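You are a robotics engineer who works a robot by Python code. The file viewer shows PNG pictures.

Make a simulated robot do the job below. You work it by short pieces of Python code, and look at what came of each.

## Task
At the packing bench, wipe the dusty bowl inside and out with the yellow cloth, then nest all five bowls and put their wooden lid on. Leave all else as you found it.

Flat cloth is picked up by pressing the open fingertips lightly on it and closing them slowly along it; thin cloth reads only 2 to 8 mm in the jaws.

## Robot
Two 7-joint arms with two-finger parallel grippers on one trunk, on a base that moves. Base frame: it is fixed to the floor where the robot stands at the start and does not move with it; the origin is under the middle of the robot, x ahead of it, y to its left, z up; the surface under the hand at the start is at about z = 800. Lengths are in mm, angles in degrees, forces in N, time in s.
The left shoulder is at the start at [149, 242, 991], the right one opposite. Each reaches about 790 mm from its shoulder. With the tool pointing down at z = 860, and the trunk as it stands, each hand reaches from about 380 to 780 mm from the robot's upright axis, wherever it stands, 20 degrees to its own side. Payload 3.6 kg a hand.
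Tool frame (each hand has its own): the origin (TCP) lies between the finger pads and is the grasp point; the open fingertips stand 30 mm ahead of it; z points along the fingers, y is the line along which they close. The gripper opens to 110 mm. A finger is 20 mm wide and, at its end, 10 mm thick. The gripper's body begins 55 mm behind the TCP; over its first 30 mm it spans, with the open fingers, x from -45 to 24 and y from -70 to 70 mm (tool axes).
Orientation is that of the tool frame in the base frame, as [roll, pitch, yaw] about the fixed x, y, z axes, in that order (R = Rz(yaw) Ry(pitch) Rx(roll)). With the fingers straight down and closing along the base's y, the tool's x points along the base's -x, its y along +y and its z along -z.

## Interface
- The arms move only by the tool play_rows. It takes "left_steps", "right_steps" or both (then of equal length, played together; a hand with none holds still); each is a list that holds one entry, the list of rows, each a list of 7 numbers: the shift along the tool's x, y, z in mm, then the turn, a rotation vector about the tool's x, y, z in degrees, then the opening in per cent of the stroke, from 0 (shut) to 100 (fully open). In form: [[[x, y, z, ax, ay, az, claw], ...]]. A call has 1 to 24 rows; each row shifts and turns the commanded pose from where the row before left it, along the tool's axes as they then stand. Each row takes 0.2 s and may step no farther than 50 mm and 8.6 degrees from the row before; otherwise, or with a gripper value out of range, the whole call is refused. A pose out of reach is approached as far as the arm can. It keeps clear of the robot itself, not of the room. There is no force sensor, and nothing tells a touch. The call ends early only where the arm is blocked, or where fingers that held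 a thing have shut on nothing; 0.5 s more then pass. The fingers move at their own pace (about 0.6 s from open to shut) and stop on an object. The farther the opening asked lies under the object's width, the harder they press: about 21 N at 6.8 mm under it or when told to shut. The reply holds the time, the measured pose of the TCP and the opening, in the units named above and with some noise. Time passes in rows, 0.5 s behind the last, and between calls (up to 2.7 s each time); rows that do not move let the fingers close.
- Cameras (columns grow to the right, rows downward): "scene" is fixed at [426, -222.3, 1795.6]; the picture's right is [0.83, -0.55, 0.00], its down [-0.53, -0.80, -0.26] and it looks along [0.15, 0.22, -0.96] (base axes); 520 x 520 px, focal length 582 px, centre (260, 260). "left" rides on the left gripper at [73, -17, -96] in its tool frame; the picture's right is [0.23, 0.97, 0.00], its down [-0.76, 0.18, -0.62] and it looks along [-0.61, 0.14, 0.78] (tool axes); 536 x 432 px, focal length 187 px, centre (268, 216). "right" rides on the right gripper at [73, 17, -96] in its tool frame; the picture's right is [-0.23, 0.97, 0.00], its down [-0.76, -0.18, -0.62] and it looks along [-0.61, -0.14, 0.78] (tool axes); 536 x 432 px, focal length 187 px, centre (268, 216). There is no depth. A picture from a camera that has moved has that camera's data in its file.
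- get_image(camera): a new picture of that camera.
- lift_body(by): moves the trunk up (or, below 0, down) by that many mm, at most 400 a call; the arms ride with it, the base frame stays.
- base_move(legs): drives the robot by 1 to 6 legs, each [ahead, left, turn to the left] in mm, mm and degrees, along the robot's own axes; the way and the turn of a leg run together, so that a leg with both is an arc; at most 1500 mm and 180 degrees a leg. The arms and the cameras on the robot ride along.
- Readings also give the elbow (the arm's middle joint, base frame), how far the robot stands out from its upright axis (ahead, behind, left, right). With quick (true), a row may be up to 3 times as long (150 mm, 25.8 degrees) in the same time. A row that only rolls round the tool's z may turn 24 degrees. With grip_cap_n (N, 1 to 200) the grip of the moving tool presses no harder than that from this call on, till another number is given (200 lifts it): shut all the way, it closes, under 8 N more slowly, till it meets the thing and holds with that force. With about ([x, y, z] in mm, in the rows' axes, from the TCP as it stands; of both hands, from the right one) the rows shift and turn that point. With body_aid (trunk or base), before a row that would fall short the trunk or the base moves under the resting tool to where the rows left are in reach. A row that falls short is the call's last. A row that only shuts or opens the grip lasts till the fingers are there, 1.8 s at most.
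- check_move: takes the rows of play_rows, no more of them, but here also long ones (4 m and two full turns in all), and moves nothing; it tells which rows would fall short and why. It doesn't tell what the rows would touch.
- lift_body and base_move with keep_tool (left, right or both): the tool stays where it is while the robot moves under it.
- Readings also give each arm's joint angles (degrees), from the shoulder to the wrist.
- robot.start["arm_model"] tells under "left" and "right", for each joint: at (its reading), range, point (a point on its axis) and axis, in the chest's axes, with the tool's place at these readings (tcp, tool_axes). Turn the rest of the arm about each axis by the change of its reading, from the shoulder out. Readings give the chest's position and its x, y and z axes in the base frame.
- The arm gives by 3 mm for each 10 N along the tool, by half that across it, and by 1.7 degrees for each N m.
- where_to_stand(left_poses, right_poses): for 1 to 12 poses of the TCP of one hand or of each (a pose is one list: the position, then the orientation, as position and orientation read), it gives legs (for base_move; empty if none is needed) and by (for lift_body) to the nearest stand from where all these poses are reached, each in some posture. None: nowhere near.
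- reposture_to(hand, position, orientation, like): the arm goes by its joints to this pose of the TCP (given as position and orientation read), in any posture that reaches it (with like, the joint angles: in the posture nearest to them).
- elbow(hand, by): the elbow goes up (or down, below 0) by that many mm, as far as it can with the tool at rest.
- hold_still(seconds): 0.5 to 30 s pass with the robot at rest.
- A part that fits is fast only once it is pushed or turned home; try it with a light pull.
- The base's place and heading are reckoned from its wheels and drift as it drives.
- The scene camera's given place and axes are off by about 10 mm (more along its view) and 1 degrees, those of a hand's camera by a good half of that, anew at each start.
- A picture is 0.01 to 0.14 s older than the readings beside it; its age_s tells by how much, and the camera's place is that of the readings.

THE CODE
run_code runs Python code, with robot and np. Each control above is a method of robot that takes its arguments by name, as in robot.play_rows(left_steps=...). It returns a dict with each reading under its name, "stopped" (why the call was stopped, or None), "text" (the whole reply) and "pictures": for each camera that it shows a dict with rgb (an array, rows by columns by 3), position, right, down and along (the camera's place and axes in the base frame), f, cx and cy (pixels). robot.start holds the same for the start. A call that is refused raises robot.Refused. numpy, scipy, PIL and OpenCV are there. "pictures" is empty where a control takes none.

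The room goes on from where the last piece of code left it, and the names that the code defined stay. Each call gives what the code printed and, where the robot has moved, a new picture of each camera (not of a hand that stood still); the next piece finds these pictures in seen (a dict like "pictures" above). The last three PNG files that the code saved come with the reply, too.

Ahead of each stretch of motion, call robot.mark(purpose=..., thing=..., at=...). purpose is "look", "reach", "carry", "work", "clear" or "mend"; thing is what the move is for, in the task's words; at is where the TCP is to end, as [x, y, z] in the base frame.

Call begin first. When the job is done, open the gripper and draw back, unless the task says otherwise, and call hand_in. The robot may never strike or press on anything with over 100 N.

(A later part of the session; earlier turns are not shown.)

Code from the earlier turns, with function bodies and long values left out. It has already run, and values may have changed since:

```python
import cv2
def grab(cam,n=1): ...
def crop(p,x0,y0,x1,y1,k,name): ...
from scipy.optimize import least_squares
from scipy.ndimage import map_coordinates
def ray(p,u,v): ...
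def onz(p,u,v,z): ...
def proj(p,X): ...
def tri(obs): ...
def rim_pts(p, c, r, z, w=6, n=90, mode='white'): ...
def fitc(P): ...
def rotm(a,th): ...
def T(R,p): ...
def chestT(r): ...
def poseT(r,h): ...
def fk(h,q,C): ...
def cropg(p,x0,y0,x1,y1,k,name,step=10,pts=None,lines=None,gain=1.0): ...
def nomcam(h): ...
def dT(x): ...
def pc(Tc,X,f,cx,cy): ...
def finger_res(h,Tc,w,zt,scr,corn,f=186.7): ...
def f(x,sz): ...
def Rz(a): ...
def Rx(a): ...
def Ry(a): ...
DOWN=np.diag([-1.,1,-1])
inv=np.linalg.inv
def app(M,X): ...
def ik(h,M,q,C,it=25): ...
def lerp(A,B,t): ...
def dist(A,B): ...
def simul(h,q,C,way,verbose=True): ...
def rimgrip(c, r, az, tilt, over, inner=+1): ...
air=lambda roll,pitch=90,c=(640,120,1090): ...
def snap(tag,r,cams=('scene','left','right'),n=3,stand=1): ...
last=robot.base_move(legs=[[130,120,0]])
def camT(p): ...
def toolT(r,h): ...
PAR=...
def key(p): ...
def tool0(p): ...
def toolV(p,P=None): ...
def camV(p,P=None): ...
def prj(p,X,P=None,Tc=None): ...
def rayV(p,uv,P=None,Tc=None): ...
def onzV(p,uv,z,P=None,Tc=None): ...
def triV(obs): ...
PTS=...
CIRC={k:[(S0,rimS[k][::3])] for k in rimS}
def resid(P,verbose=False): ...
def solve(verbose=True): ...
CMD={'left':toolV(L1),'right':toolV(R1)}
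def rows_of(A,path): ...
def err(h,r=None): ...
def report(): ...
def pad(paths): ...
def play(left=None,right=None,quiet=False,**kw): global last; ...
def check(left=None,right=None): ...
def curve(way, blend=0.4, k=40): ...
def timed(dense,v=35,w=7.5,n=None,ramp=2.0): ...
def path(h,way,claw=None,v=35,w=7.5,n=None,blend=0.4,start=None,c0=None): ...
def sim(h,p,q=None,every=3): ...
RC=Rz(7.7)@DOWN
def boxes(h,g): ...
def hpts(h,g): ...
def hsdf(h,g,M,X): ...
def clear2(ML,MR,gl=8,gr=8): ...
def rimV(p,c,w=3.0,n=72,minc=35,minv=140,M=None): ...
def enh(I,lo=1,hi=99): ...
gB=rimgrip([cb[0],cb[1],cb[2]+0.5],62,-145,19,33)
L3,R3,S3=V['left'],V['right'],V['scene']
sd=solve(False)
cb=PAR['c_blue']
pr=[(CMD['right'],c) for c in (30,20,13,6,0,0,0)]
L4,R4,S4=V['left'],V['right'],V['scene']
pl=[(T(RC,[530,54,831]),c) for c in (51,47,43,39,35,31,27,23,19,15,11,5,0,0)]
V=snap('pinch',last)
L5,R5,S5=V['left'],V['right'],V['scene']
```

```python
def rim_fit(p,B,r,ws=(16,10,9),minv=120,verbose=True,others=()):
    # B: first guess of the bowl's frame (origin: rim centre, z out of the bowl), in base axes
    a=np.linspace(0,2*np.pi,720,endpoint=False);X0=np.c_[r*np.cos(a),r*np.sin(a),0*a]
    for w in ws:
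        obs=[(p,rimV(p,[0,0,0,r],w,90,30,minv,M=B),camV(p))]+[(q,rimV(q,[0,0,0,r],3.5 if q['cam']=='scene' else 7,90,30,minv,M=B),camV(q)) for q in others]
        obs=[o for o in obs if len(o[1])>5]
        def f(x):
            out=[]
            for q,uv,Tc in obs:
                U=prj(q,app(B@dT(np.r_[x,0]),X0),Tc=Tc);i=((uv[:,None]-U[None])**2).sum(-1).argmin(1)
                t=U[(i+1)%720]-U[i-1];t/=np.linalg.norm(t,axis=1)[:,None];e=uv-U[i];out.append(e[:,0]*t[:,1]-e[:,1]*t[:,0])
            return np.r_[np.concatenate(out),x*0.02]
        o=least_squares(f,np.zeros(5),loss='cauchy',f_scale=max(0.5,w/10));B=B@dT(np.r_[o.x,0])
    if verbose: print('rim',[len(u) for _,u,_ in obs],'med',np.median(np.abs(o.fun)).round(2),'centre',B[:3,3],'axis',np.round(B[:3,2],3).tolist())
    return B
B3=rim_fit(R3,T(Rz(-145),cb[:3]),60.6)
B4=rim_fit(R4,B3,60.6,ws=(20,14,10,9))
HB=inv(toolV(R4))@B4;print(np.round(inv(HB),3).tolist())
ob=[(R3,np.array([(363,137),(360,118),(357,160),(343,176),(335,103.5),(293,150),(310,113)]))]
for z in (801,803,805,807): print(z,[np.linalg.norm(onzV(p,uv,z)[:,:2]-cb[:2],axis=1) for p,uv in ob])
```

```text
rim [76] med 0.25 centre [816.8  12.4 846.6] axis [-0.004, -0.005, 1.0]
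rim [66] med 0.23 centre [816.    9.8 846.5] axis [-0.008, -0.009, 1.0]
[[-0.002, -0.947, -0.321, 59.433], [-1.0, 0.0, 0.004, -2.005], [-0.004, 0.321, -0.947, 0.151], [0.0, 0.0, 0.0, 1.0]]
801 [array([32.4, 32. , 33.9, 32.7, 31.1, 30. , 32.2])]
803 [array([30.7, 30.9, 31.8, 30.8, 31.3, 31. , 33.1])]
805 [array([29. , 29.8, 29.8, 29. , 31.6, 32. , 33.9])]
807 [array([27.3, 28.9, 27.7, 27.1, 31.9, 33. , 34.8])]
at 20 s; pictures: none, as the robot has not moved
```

```python
from scipy.interpolate import splprep,splev
def smooth(P,n=120):
    tck,_=splprep(np.array(P,float).T,s=0.05);return np.array(splev(np.linspace(0,1,n),tck)).T
OUT=smooth([(62.6,1.5),(62.5,-4),(62.1,-8),(61.4,-12),(60.4,-16),(59,-20),(57.1,-24),(54.8,-28),(52.1,-32),(48.8,-36),(44.8,-40),(39.8,-44),(32.5,-48.5)])
INN=smooth([(58.6,1.5),(58.5,-4),(58,-8),(56.3,-16),(54.7,-20),(52.6,-24),(50,-28),(47,-32),(43.2,-36),(38.3,-40),(31.3,-44)])
def build_sdf():
    global SDF
    poly=np.vstack([[(0,INN[-1,1])],INN[::-1],OUT,[(0,OUT[-1,1])]]);full=np.vstack([poly,(poly*[-1,1])[::-1]])
    img=np.zeros((1600,2000),np.uint8);cv2.fillPoly(img,[np.round((full+[100,160])*5*16).astype(np.int32)],1,shift=4)
    from scipy.ndimage import distance_transform_edt as edt
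    SDF=(edt(1-img)-edt(img))/5
build_sdf()
def bsdf(X):
    r=np.hypot(X[:,0],X[:,1]);return map_coordinates(SDF,[(X[:,2]+160)*5,(r+100)*5],order=1,mode='nearest')
LP,LN=hpts('left',7);isF=np.isin(LN,['f+','f-','F+','F-'])
gx,gy,gz=np.meshgrid(np.linspace(-10,10,5),np.linspace(-1,1,7),np.arange(30,-54,-1.5),indexing='ij')
m=(abs(gx)==10)|(abs(gy)==1)|(gz==30)
FP=np.c_[gx[m],gy[m]*np.where(gz[m]>8,13.5,19),gz[m]];TIP=FP[:,2]>=15
def frame(z,xh,tip):
    z=z/np.linalg.norm(z);x=xh-z*(xh@z);x/=np.linalg.norm(x);return T(np.stack([x,np.cross(z,x),z],1),tip-30*z)
def inside_pose(phi,d,gap,tw=0,rmax=99,Pv=(-50,0,90)):
    e=np.array([np.cos(np.radians(phi)),np.sin(np.radians(phi)),0]);xh=Rz(tw)@[-1,0,0]
    def mk(r,d):
        tip=r*e+[0,0,-d];return frame(tip-Pv,xh,tip)
    def flo(r):
        dd=d
        for _ in range(2):
            dd=min(d,dd+(app(mk(r,dd),FP)[:,2].min()-(INN[-1,1]+gap+0.15)))
        return dd
    HP,HN=hpts('right',6);HF=app(inv(HB),HP[np.isin(HN,['f+','F+'])])
    lo,hi=0,min(rmax,58)
    for _ in range(10):
        r=(lo+hi)/2;M=mk(r,flo(r))
        if bsdf(app(M,FP)).min()>=gap-0.1 and hsdf('left',7,M,HF)[0]>7: lo=r
        else: hi=r
    return mk(lo,flo(lo)),lo,flo(lo)
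for d in (44,28,14):
    for phi in range(0,360,45):
        M,r,dd=inside_pose(phi,d,4.5)
        s_=bsdf(app(M,FP))
        print(d,phi,'r %.1f d %.1f tilt %.0f'%(r,dd,np.degrees(np.arccos(-M[2,2]))),'nearest',FP[s_.argmin()],round(s_.min(),1),'body-bowl %.0f'%bsdf(app(M,LP[~isF])).min(),'low %.0f'%app(M,LP[~isF])[:,2].min(),clear2(M,inv(HB),7,6))
```

```text
44 0 r 23.7 d 34.3 tilt 31 nearest [10.  0. 30.] 4.6 body-bowl 23 low 3 (np.float64(6.0), 'motor', 'body')
44 45 r 30.4 d 32.1 tilt 31 nearest [10.  13.5 30. ] 4.4 body-bowl 16 low -1 (np.float64(5.1), 'motor', 'body')
44 90 r 23.1 d 33.3 tilt 24 nearest [10.  13.5 30. ] 4.4 body-bowl 23 low 19 (np.float64(12.9), 'motor', 'body')
44 135 r 18.7 d 35.2 tilt 17 nearest [10.  13.5 30. ] 4.4 body-bowl 32 low 31 (np.float64(17.8), 'motor', 'body')
44 180 r 18.0 d 36.9 tilt 14 nearest [ 10.  -13.5  30. ] 4.4 body-bowl 36 low 38 (np.float64(19.8), 'motor', 'body')
44 225 r 18.7 d 35.2 tilt 17 nearest [ 10.  -13.5  30. ] 4.4 body-bowl 32 low 31 (np.float64(17.6), 'motor', 'body')
44 270 r 23.1 d 33.3 tilt 24 nearest [ 10.  -13.5  30. ] 4.4 body-bowl 23 low 23 (np.float64(12.5), 'motor', 'body')
44 315 r 30.4 d 32.1 tilt 31 nearest [ 10.  -13.5  30. ] 4.4 body-bowl 16 low 6 (np.float64(4.7), 'motor', 'body')
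28 0 r 22.0 d 28.0 tilt 31 nearest [ 10.  -13.5  30. ] 10.8 body-bowl 29 low 8 (np.float64(6.3), 'motor', 'body')
28 45 r 31.2 d 28.0 tilt 33 nearest [10.  13.5 30. ] 7.0 body-bowl 18 low 0 (np.float64(5.7), 'motor', 'body')
28 90 r 29.1 d 28.0 tilt 26 nearest [10.  13.5 30. ] 4.4 body-bowl 23 low 19 (np.float64(13.2), 'motor', 'body')
28 135 r 27.7 d 28.0 tilt 17 nearest [10.  13.5 30. ] 4.4 body-bowl 38 low 36 (np.float64(19.4), 'motor', 'body')
28 180 r 31.2 d 28.0 tilt 9 nearest [10.  13.5 30. ] 4.4 body-bowl 49 low 50 (np.float64(23.0), 'motor', 'body')
28 225 r 27.7 d 28.0 tilt 17 nearest [ 10.  -13.5  30. ] 4.4 body-bowl 38 low 36 (np.float64(19.3), 'motor', 'body')
28 270 r 29.1 d 28.0 tilt 26 nearest [ 10.  -13.5  30. ] 4.4 body-bowl 23 low 24 (np.float64(13.2), 'motor', 'body')
28 315 r 31.0 d 28.0 tilt 32 nearest [ 10.  -13.5  30. ] 7.1 body-bowl 18 low 8 (np.float64(5.7), 'motor', 'body')
14 0 r 27.0 d 14.0 tilt 37 nearest [-10.  -13.5  30. ] 20.0 body-bowl 37 low 8 (np.float64(7.0), 'f-', 'F+')
14 45 r 40.1 d 14.0 tilt 39 nearest [-10.   13.5  30. ] 4.4 body-bowl 21 low -3 (np.float64(7.5), 'f-', 'f+')
14 90 r 37.4 d 14.0 tilt 31 nearest [10.  13.5 30. ] 4.4 body-bowl 28 low 23 (np.float64(16.5), 'motor', 'body')
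14 135 r 35.7 d 14.0 tilt 19 nearest [10.  13.5 30. ] 4.4 body-bowl 48 low 46 (np.float64(23.0), 'motor', 'body')
14 180 r 40.0 d 14.0 tilt 5 nearest [ 10.  -13.5  30. ] 4.4 body-bowl 65 low 66 (np.float64(26.6), 'motor', 'body')
14 225 r 35.7 d 14.0 tilt 19 nearest [ 10.  -13.5  30. ] 4.4 body-bowl 48 low 46 (np.float64(23.1), 'motor', 'body')
14 270 r 37.4 d 14.0 tilt 31 nearest [ 10.  -13.5  30. ] 4.4 body-bowl 28 low 29 (np.float64(16.6), 'motor', 'body')
14 315 r 37.0 d 14.0 tilt 38 nearest [-10.  -13.5  30. ] 7.3 body-bowl 23 low 10 (np.float64(7.0), 'f+', 'f+')
at 20 s; pictures: none, as the robot has not moved
```

```python
Wxy=np.array([665,125.])
BW=T(Rz(-90),[*Wxy,846.6])
gW=T(Rz(55),[*Wxy,0])@T(np.eye(3),[-B4[0,3],-B4[1,3],0])@CMD['right']
up=lambda M,dz:T(np.eye(3),[0,0,dz])@M
pr=path('right',[up(CMD['right'],45),up(gW,45),up(gW,8)],v=24,w=6)
tipL=np.array([-55,0,85.]);preL=BW@frame(np.array([0.3,0,-1.]),np.array([-1.,0,0]),tipL)
pl=path('left',[T(RC,[530,75,935]),T(Rz(-35)@DOWN,[570,215,965]),preL],v=30,w=7.5)
pr=[(CMD['right'],0)]*5+pr
P,n=pad({'left':pl,'right':pr});print(len(pl),len(pr))
cl=[clear2(a,b,7,6) for (a,_),(b,_) in zip(P['left'],P['right'])];print([c[0] for c in cl],min(cl))
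sim('left',pl);sim('right',pr)
if min(cl)[0]>25:
    robot.mark(purpose='carry',thing='the dusty bowl and the yellow cloth',at=[float(v) for v in up(gW,8)[:3,3]])
    play(pl,pr)
    V=snap('carry',last);L6,R6,S6=V['left'],V['right'],V['scene']
    cropg(L6,100,60,440,290,4.5,'a.png');cropg(R6,216,0,536,280,4.5,'b.png');cropg(S6,170,80,370,280,6,'c.png')
```

```text
19 19
[np.float64(80.1), np.float64(84.7), np.float64(82.8), np.float64(82.7), np.float64(83.9), np.float64(89.2), np.float64(97.6), np.float64(102.9), np.float64(101.3), np.float64(93.3), np.float64(86.5), np.float64(82.3), np.float64(81.2), np.float64(84.5), np.float64(89.8), np.float64(85.6), np.float64(71.8), np.float64(69.6), np.float64(69.8)] (np.float64(69.6), 'f-', 'body')
left n 19 worst 0.0 min [ 120.   -1. -102.   99.  134. -115.   21.  536.  332. 1045.] max [ 140.   32.  -74.  115.  154.  -85.  136.  564.  502. 1142.]
right n 19 worst 0.0 min [ 109.   32.  -93.   96. -128.   84. -133.  538. -288.  985.] max [ 123.   38.  -80.  106. -100.   97.  -92.  553. -263. 1048.]
left [662.5 188.6 959.3] open 5.0 err [-2.7 -0.2 -0.7] [-0.  -0.2  0.1] q [ 113.   28.  -64.  100.  144. -124.   29.] elb [ 564.  484. 1013.]
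right [662.9  66.2 850.9] open 5.9 err [-0.7 -0.3 -1.5] [ 0.1  0.1 -0.2] q [ 107.   32.  -77.  106. -116.   99. -136.] elb [ 556. -261.  976.]
t 23.8 chest [258.5, 119.3, 998.3] stopped None
at 25 s; pictures: scene, right, left, a.png, b.png, c.png
```

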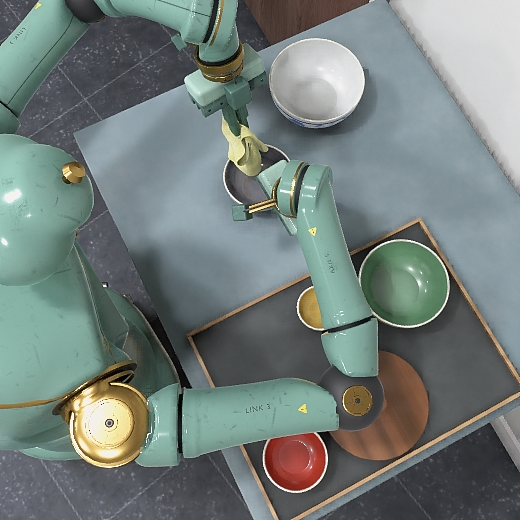

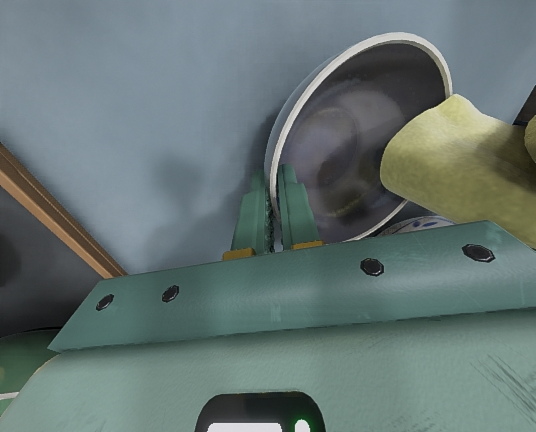

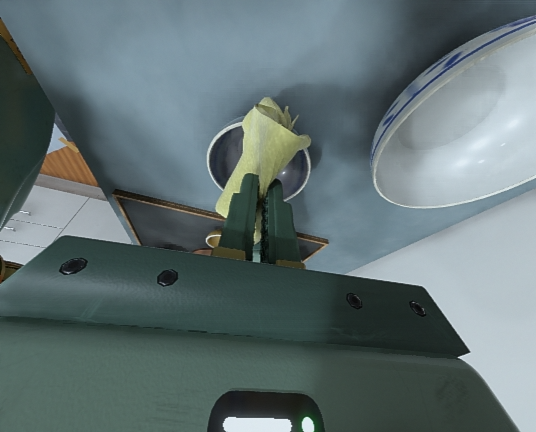

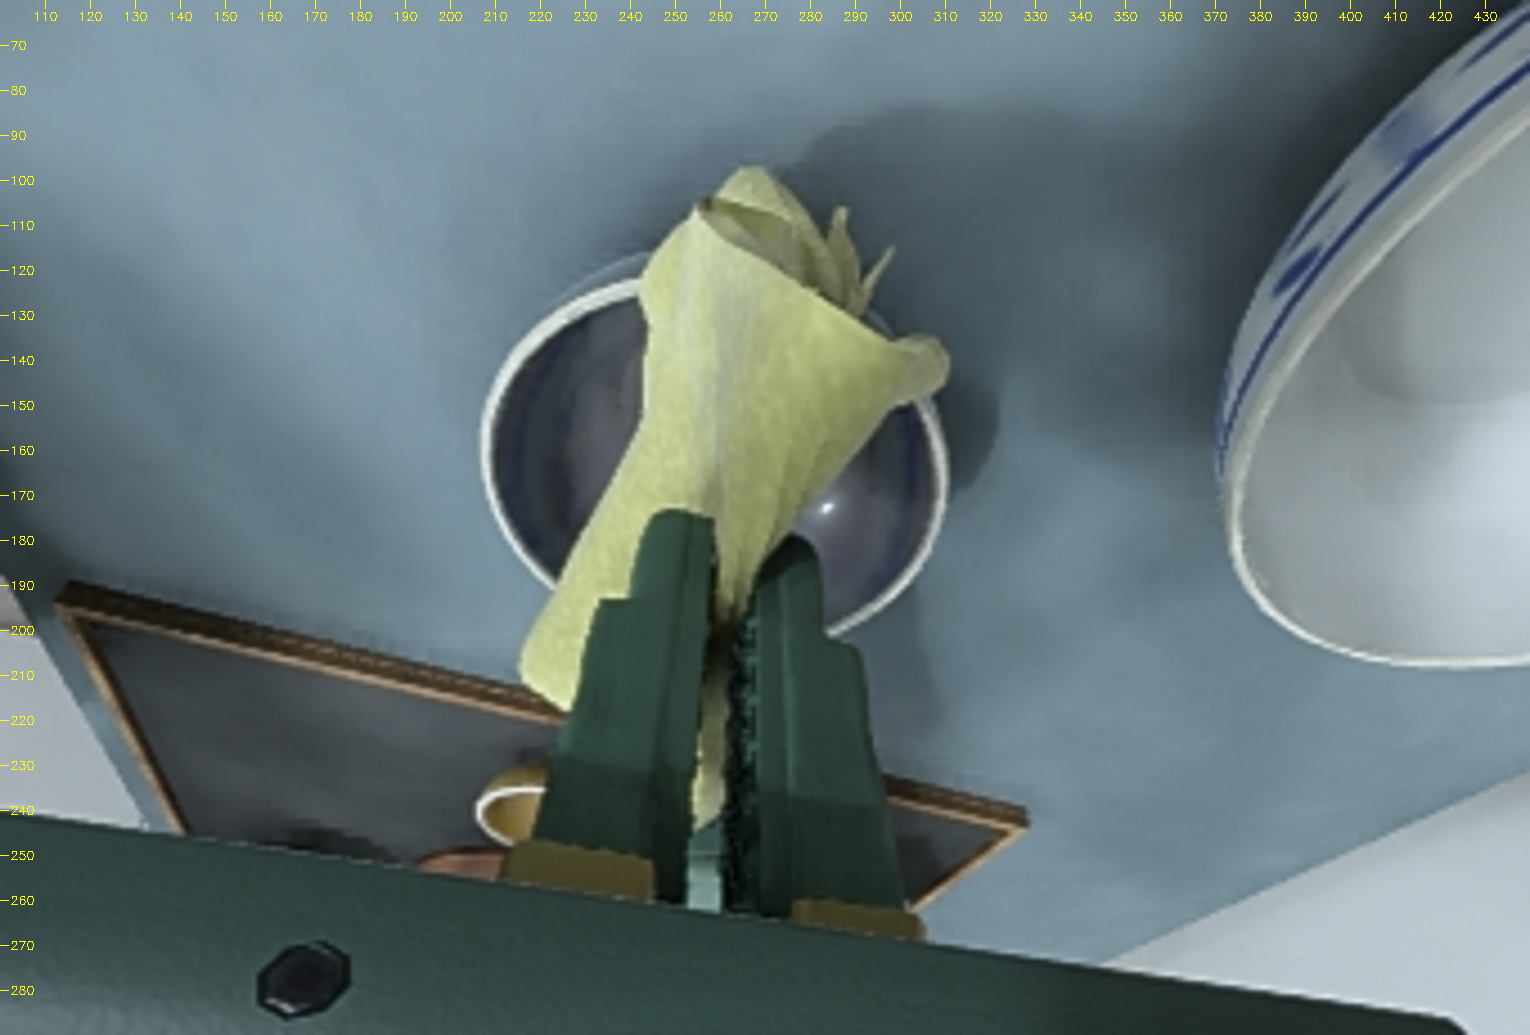

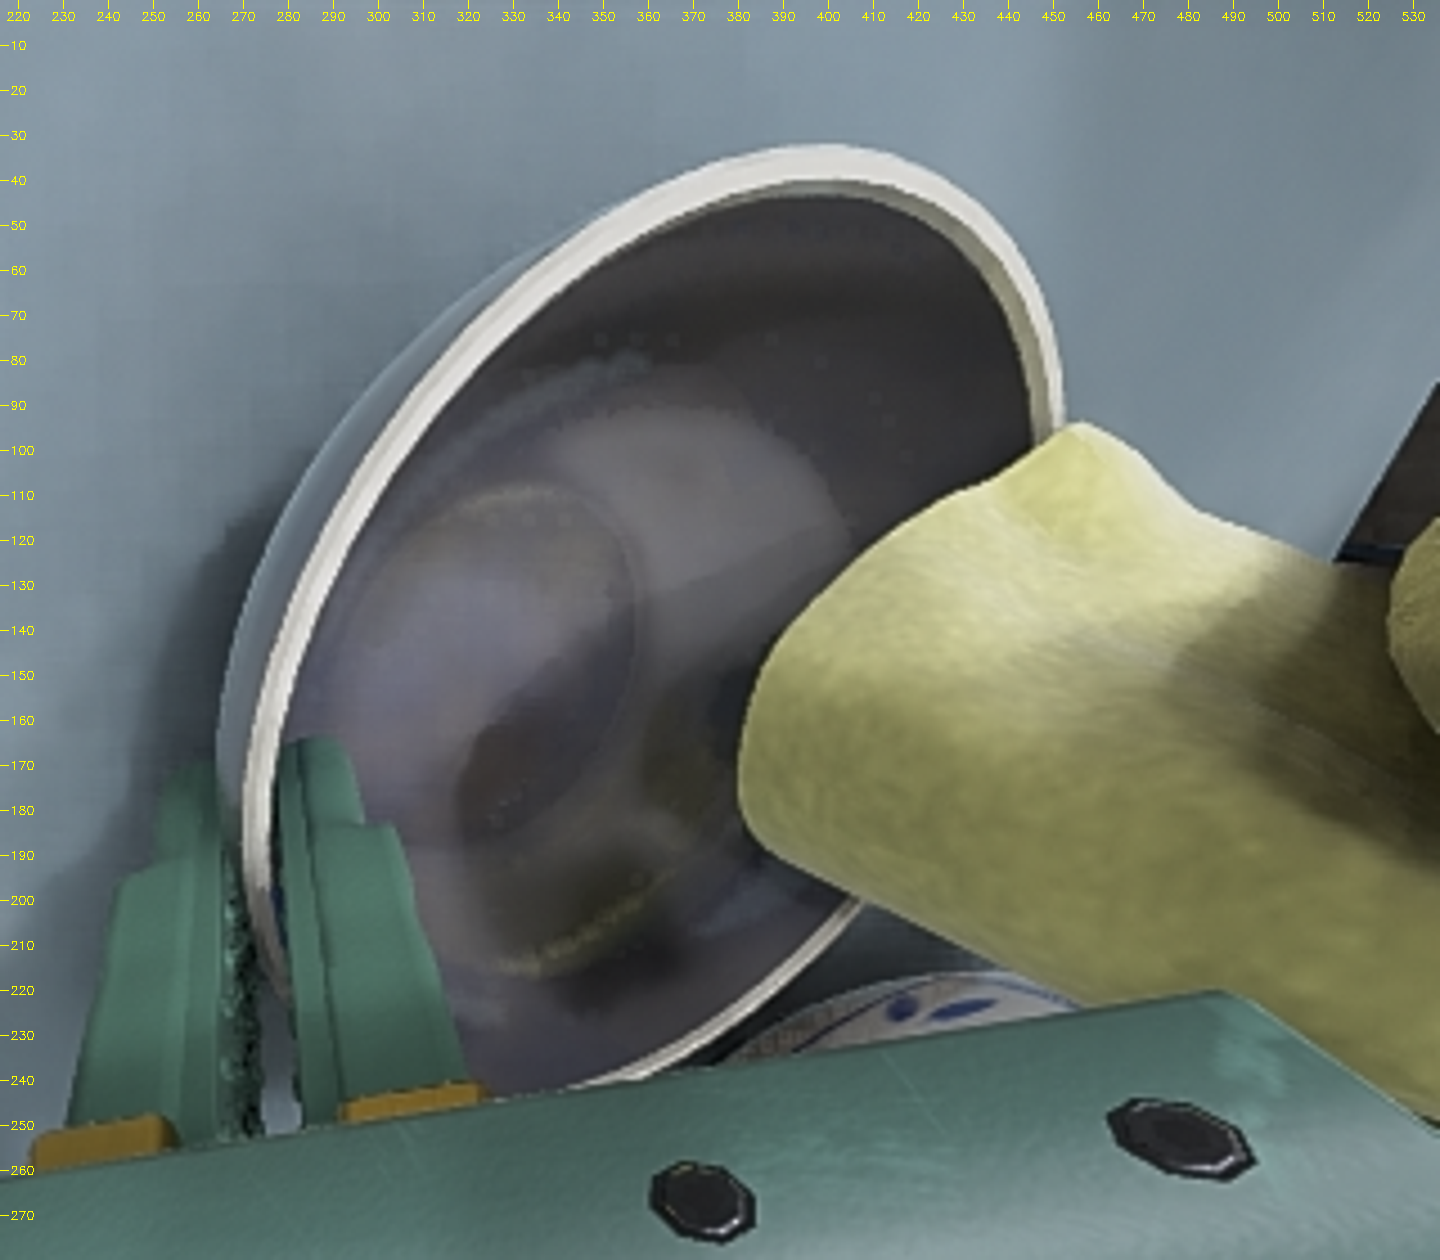

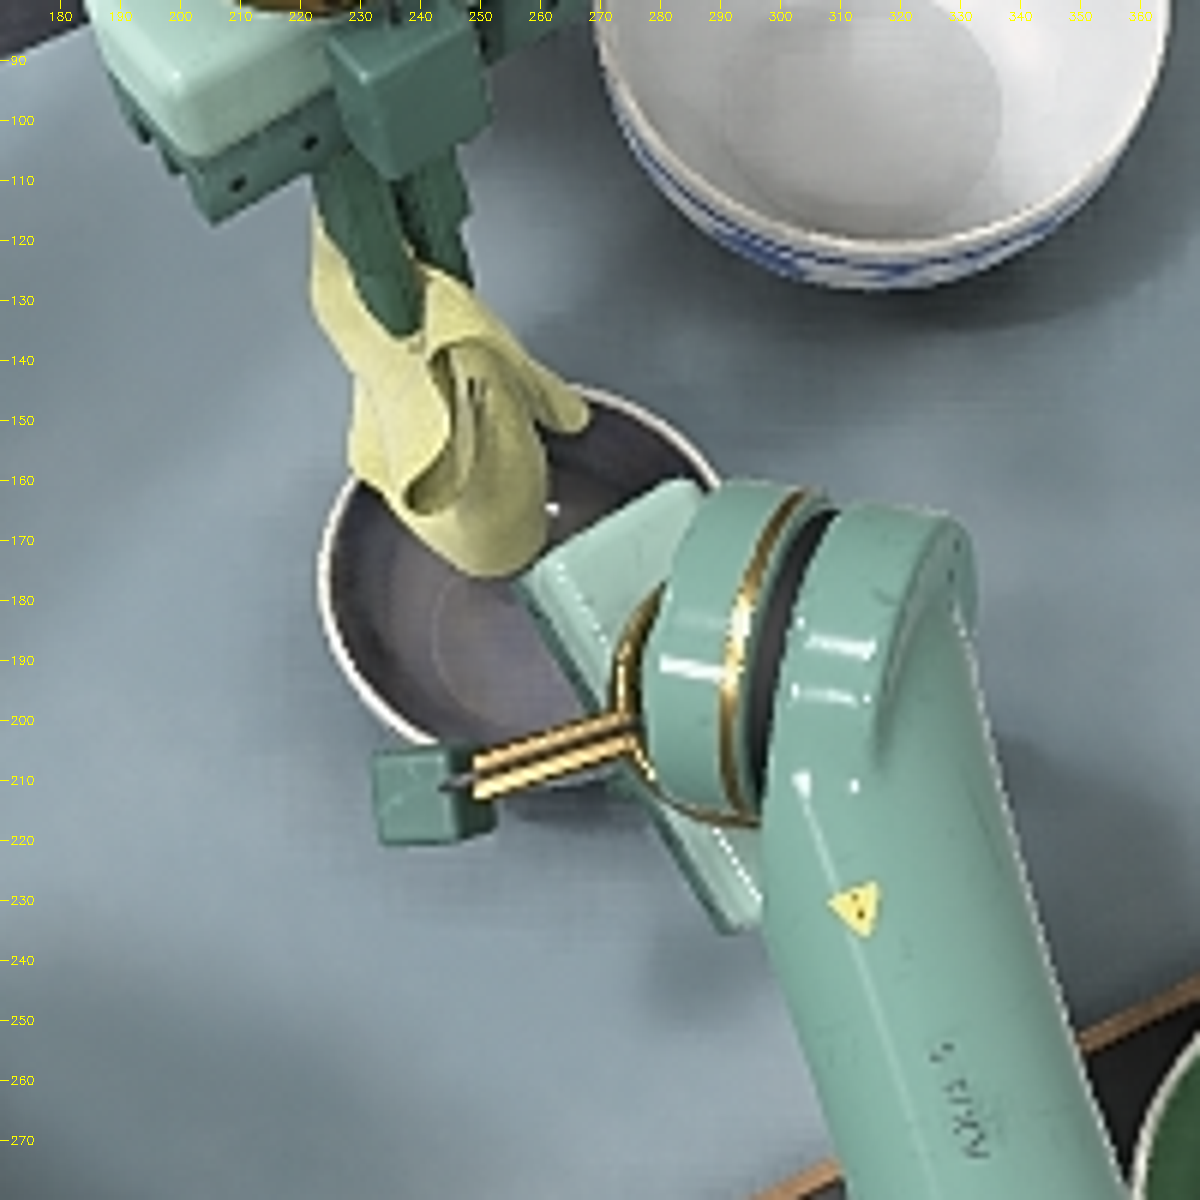

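```python
V=snap('carry2',last,n=4);L6,R6,S6=V['left'],V['right'],V['scene']
cropg(S6,205,100,285,185,16,'a.png',5);cropg(L6,200,85,325,250,9,'b.png',5)
cropg(S6,160,0,290,140,10,'c.png',pts=prj(S6,app(toolV(L6),np.array([[x,y,z] for l,u in boxes('left',5).values() for x in (l[0],u[0]) for y in (l[1],u[1]) for z in (l[2],u[2])]))))
B6=rim_fit(R6,toolV(R6)@HB,60.6);HB=inv(toolV(R6))@B6;print(np.round(inv(HB),3).tolist())
rim_fit(L6,B6,60.6,ws=(8,6));rim_fit(S6,B6,60.6,ws=(4,3))
CIRC['white'].append((L6,np.array([(373.7,175),(380,150),(400,117),(430,93),(390,200),(425,207),(470,202),(520,186)])))
X=triV([(S6,(252,175)),(R6,(383,165))]);print(X,app(inv(toolV(L6)),X))
```

```text
rim [50] med 0.12 centre [665.1 125.3 850.7] axis [0.003, 0.012, 1.0]
[[-0.002, -0.941, -0.338, 60.296], [-1.0, 0.001, 0.002, -1.945], [-0.001, 0.338, -0.941, 0.093], [0.0, 0.0, 0.0, 1.0]]
rim [51] med 0.07 centre [663.7 123.5 852.1] axis [0.005, 0.028, 1.0]
rim [51] med 0.08 centre [663.  120.4 862. ] axis [0.017, 0.044, 0.999]
[654.7 125.7 864.5] [-32.7  -8.3 109.3]
at 25 s; pictures: a.png, b.png, c.png
```

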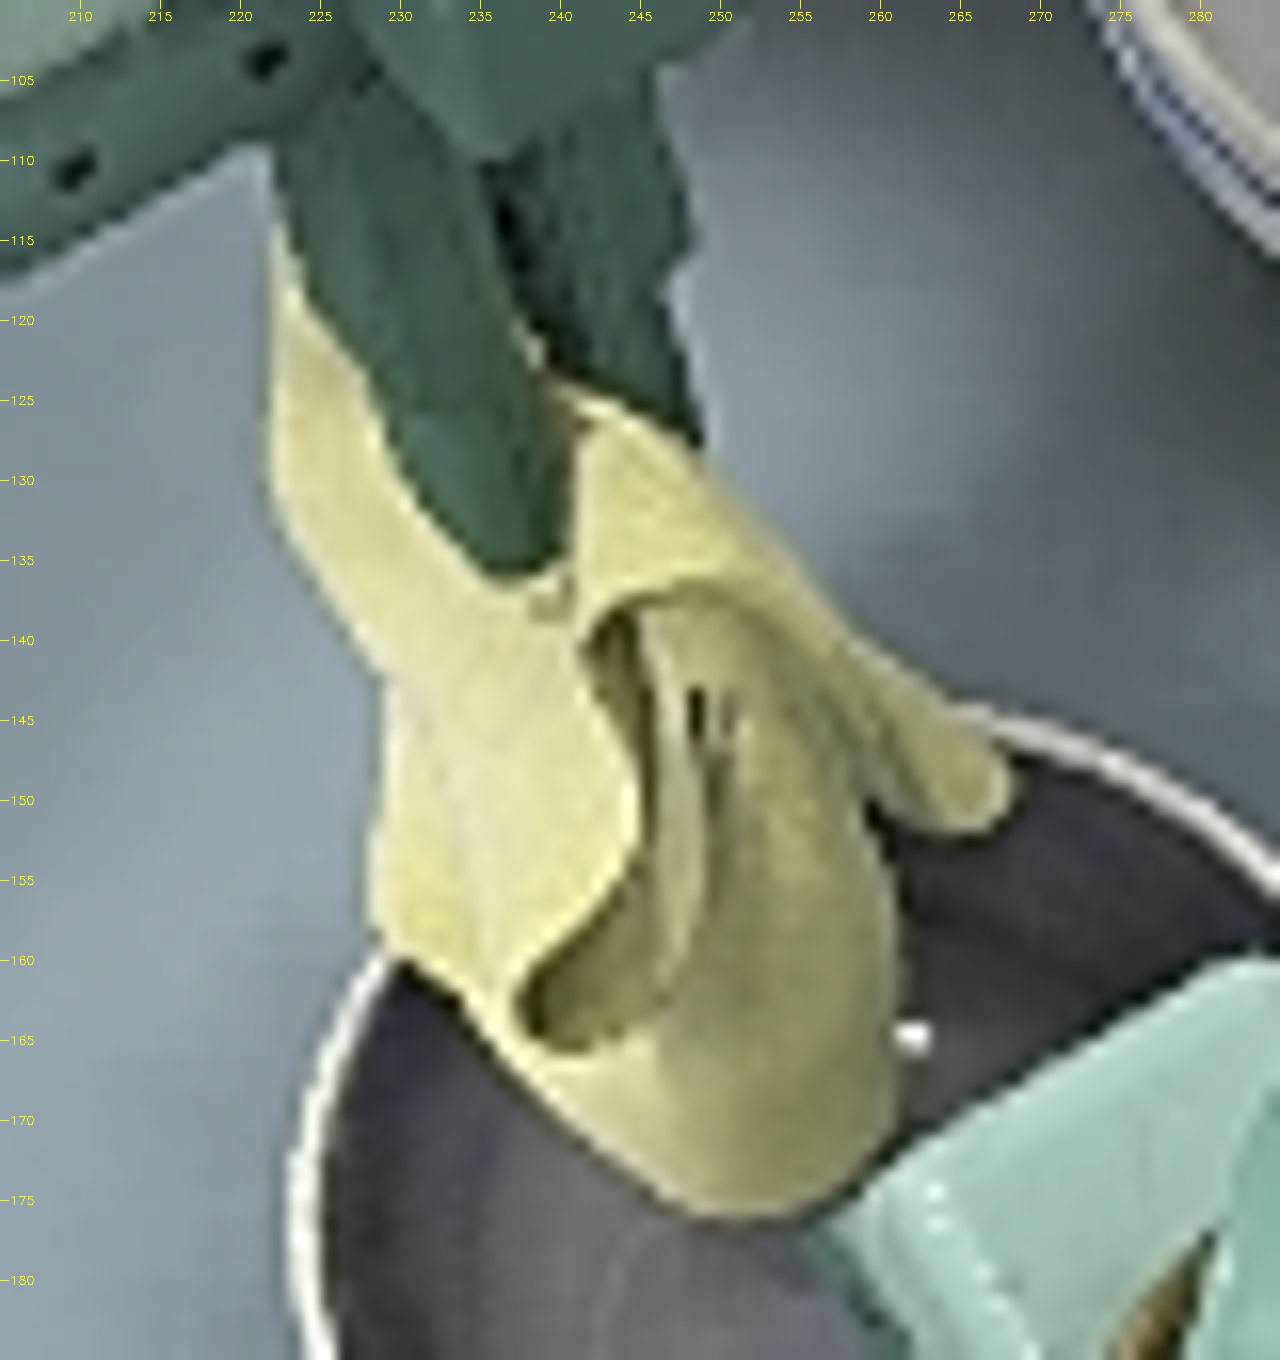

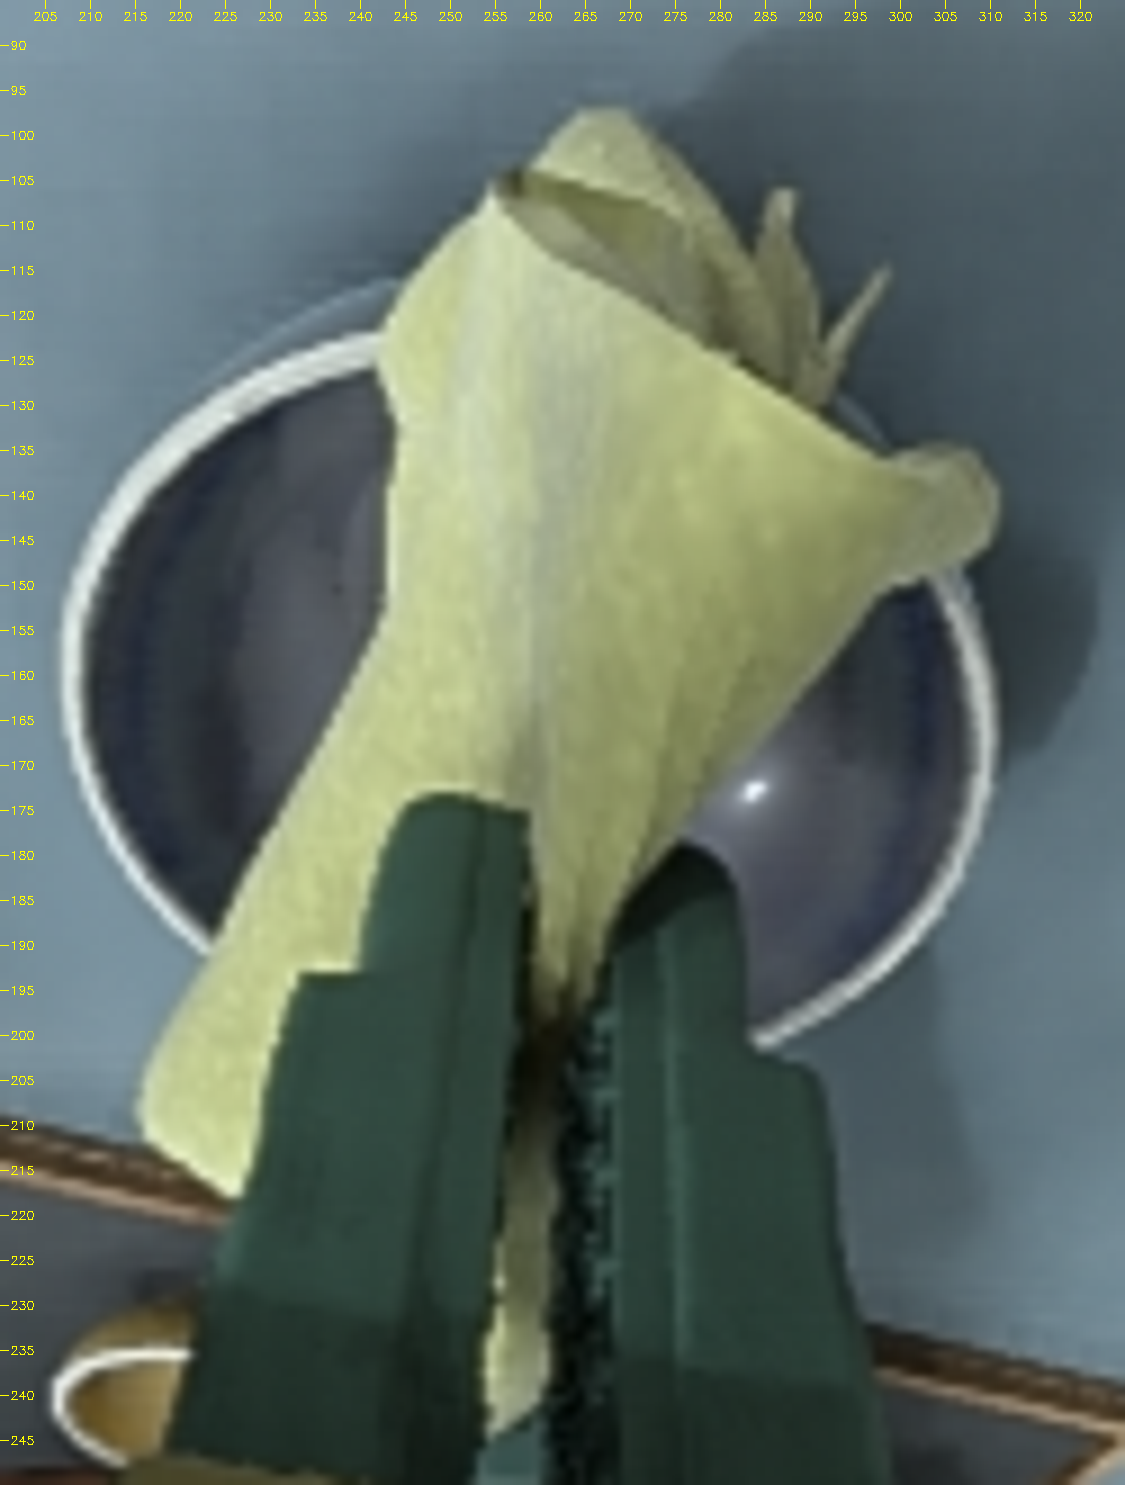

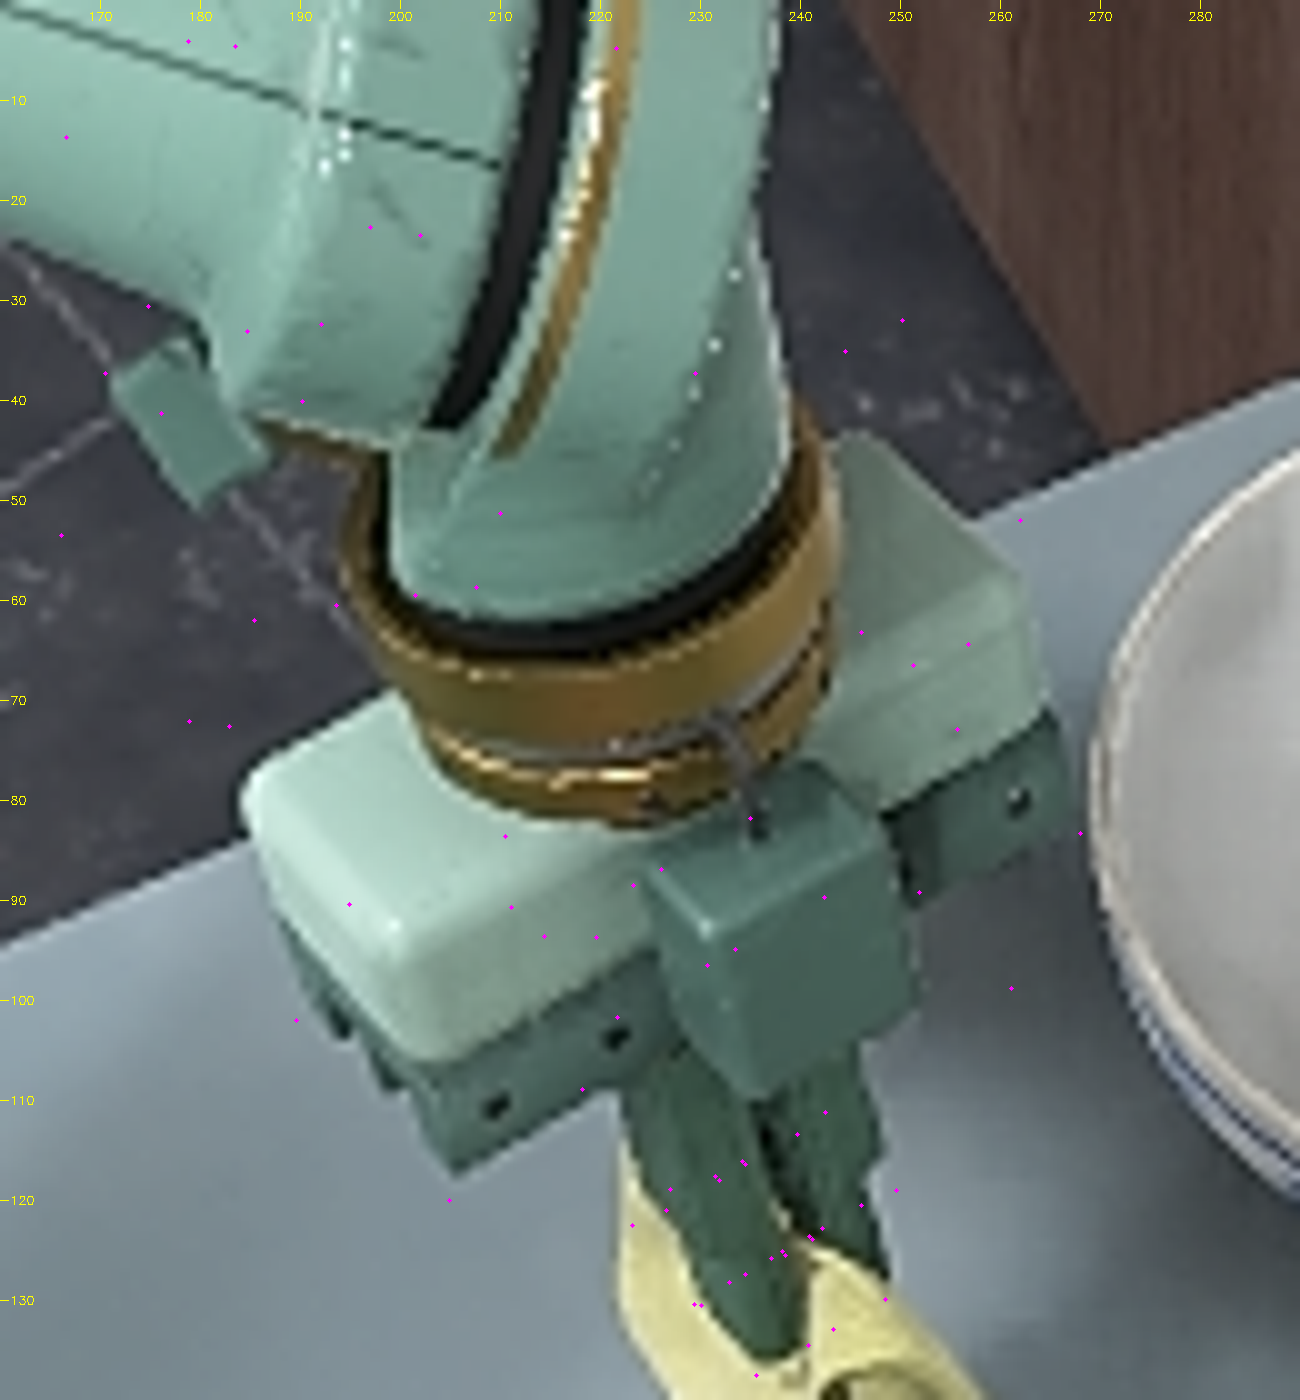

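```python
def boxes(h,g):
    sg=-1 if h=='left' else 1;a=g/2
    B={'f+':([-10,a,8],[10,a+10,30]),'f-':([-10,-a-10,8],[10,-a,30]),'F+':([-11,a,-55],[11,a+16,8]),'F-':([-11,-a-16,-55],[11,-a,8]),
       'body':([-24,-56,-108],[24,56,-53]),'motor':([-46,-21,-96],[-20,21,-55]),'wrist':([-36,-36,-165],[36,36,-108]),
       'cam':([58,min(sg*2,sg*38),-138],[108,max(sg*2,sg*38),-82]),'brk':([30,min(0,sg*28),-160],[85,max(0,sg*28),-112])}
    return {k:(np.array(l,float),np.array(u,float)) for k,(l,u) in B.items()}
_pc={};LP,LN=hpts('left',6);isF=np.isin(LN,['f+','f-','F+','F-'])
FP=np.c_[gx[m],gy[m]*np.where(gz[m]>8,12.5,18),gz[m]]
PV=np.array([-55,0,90.])
dz=846.8-B6[2,3];BW=up(B6,dz)
pr=[(up(CMD['right'],dz*t),0) for t in (.4,.8,1)]
XH=np.array([-1.,0,0]);zz=np.array([0.36,0,-1.])
e0=inside_pose(90,28,10,rmax=6,Pv=PV)[0]
pl=path('left',[BW@frame(zz,XH,np.array([-20,-8,58.])),BW@frame(zz,XH,np.array([-6,-8,12.])),BW@e0],v=14,w=5)
cl=[clear2(a,pr[-1][0],6,6) for a,_ in pl];print(len(pl),min(cl))
robot.mark(purpose='work',thing='the inside of the dusty bowl, with the yellow cloth',at=[float(v) for v in pl[-1][0][:3,3]])
play(pl,pr)
def look(tag,sbox=(190,100,330,240),n=3):
    global Lc,Rc,Sc
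    V=snap(tag,last,n=n);Lc,Rc,Sc=V['left'],V['right'],V['scene']
    cropg(Lc,100,40,440,290,4.2,'a.png',20,gain=1.15);cropg(Rc,216,0,536,280,4.2,'b.png',20,gain=1.15);cropg(Sc,*sbox,1100/(sbox[2]-sbox[0]),'c.png',20)
look('in0')
```

```text
12 (np.float64(18.2), 'motor', 'body')
left [668.6 139.  847.5] open 5.0 err [-1.5  1.   1.7] [0.1 0.3 0.2] q [  90.   24.  -58.  106.  117. -111.   20.] elb [557. 464. 898.]
right [662.5  66.1 848.9] open 5.9 err [-1.1 -0.3 -0.1] [-0.1  0.1 -0.3] q [ 107.   32.  -78.  106. -116.   99. -136.] elb [ 558. -262.  975.]
t 27.5 chest [258.5, 119.3, 998.0] stopped None
at 27 s; pictures: scene, right, left, a.png, b.png, c.png
```

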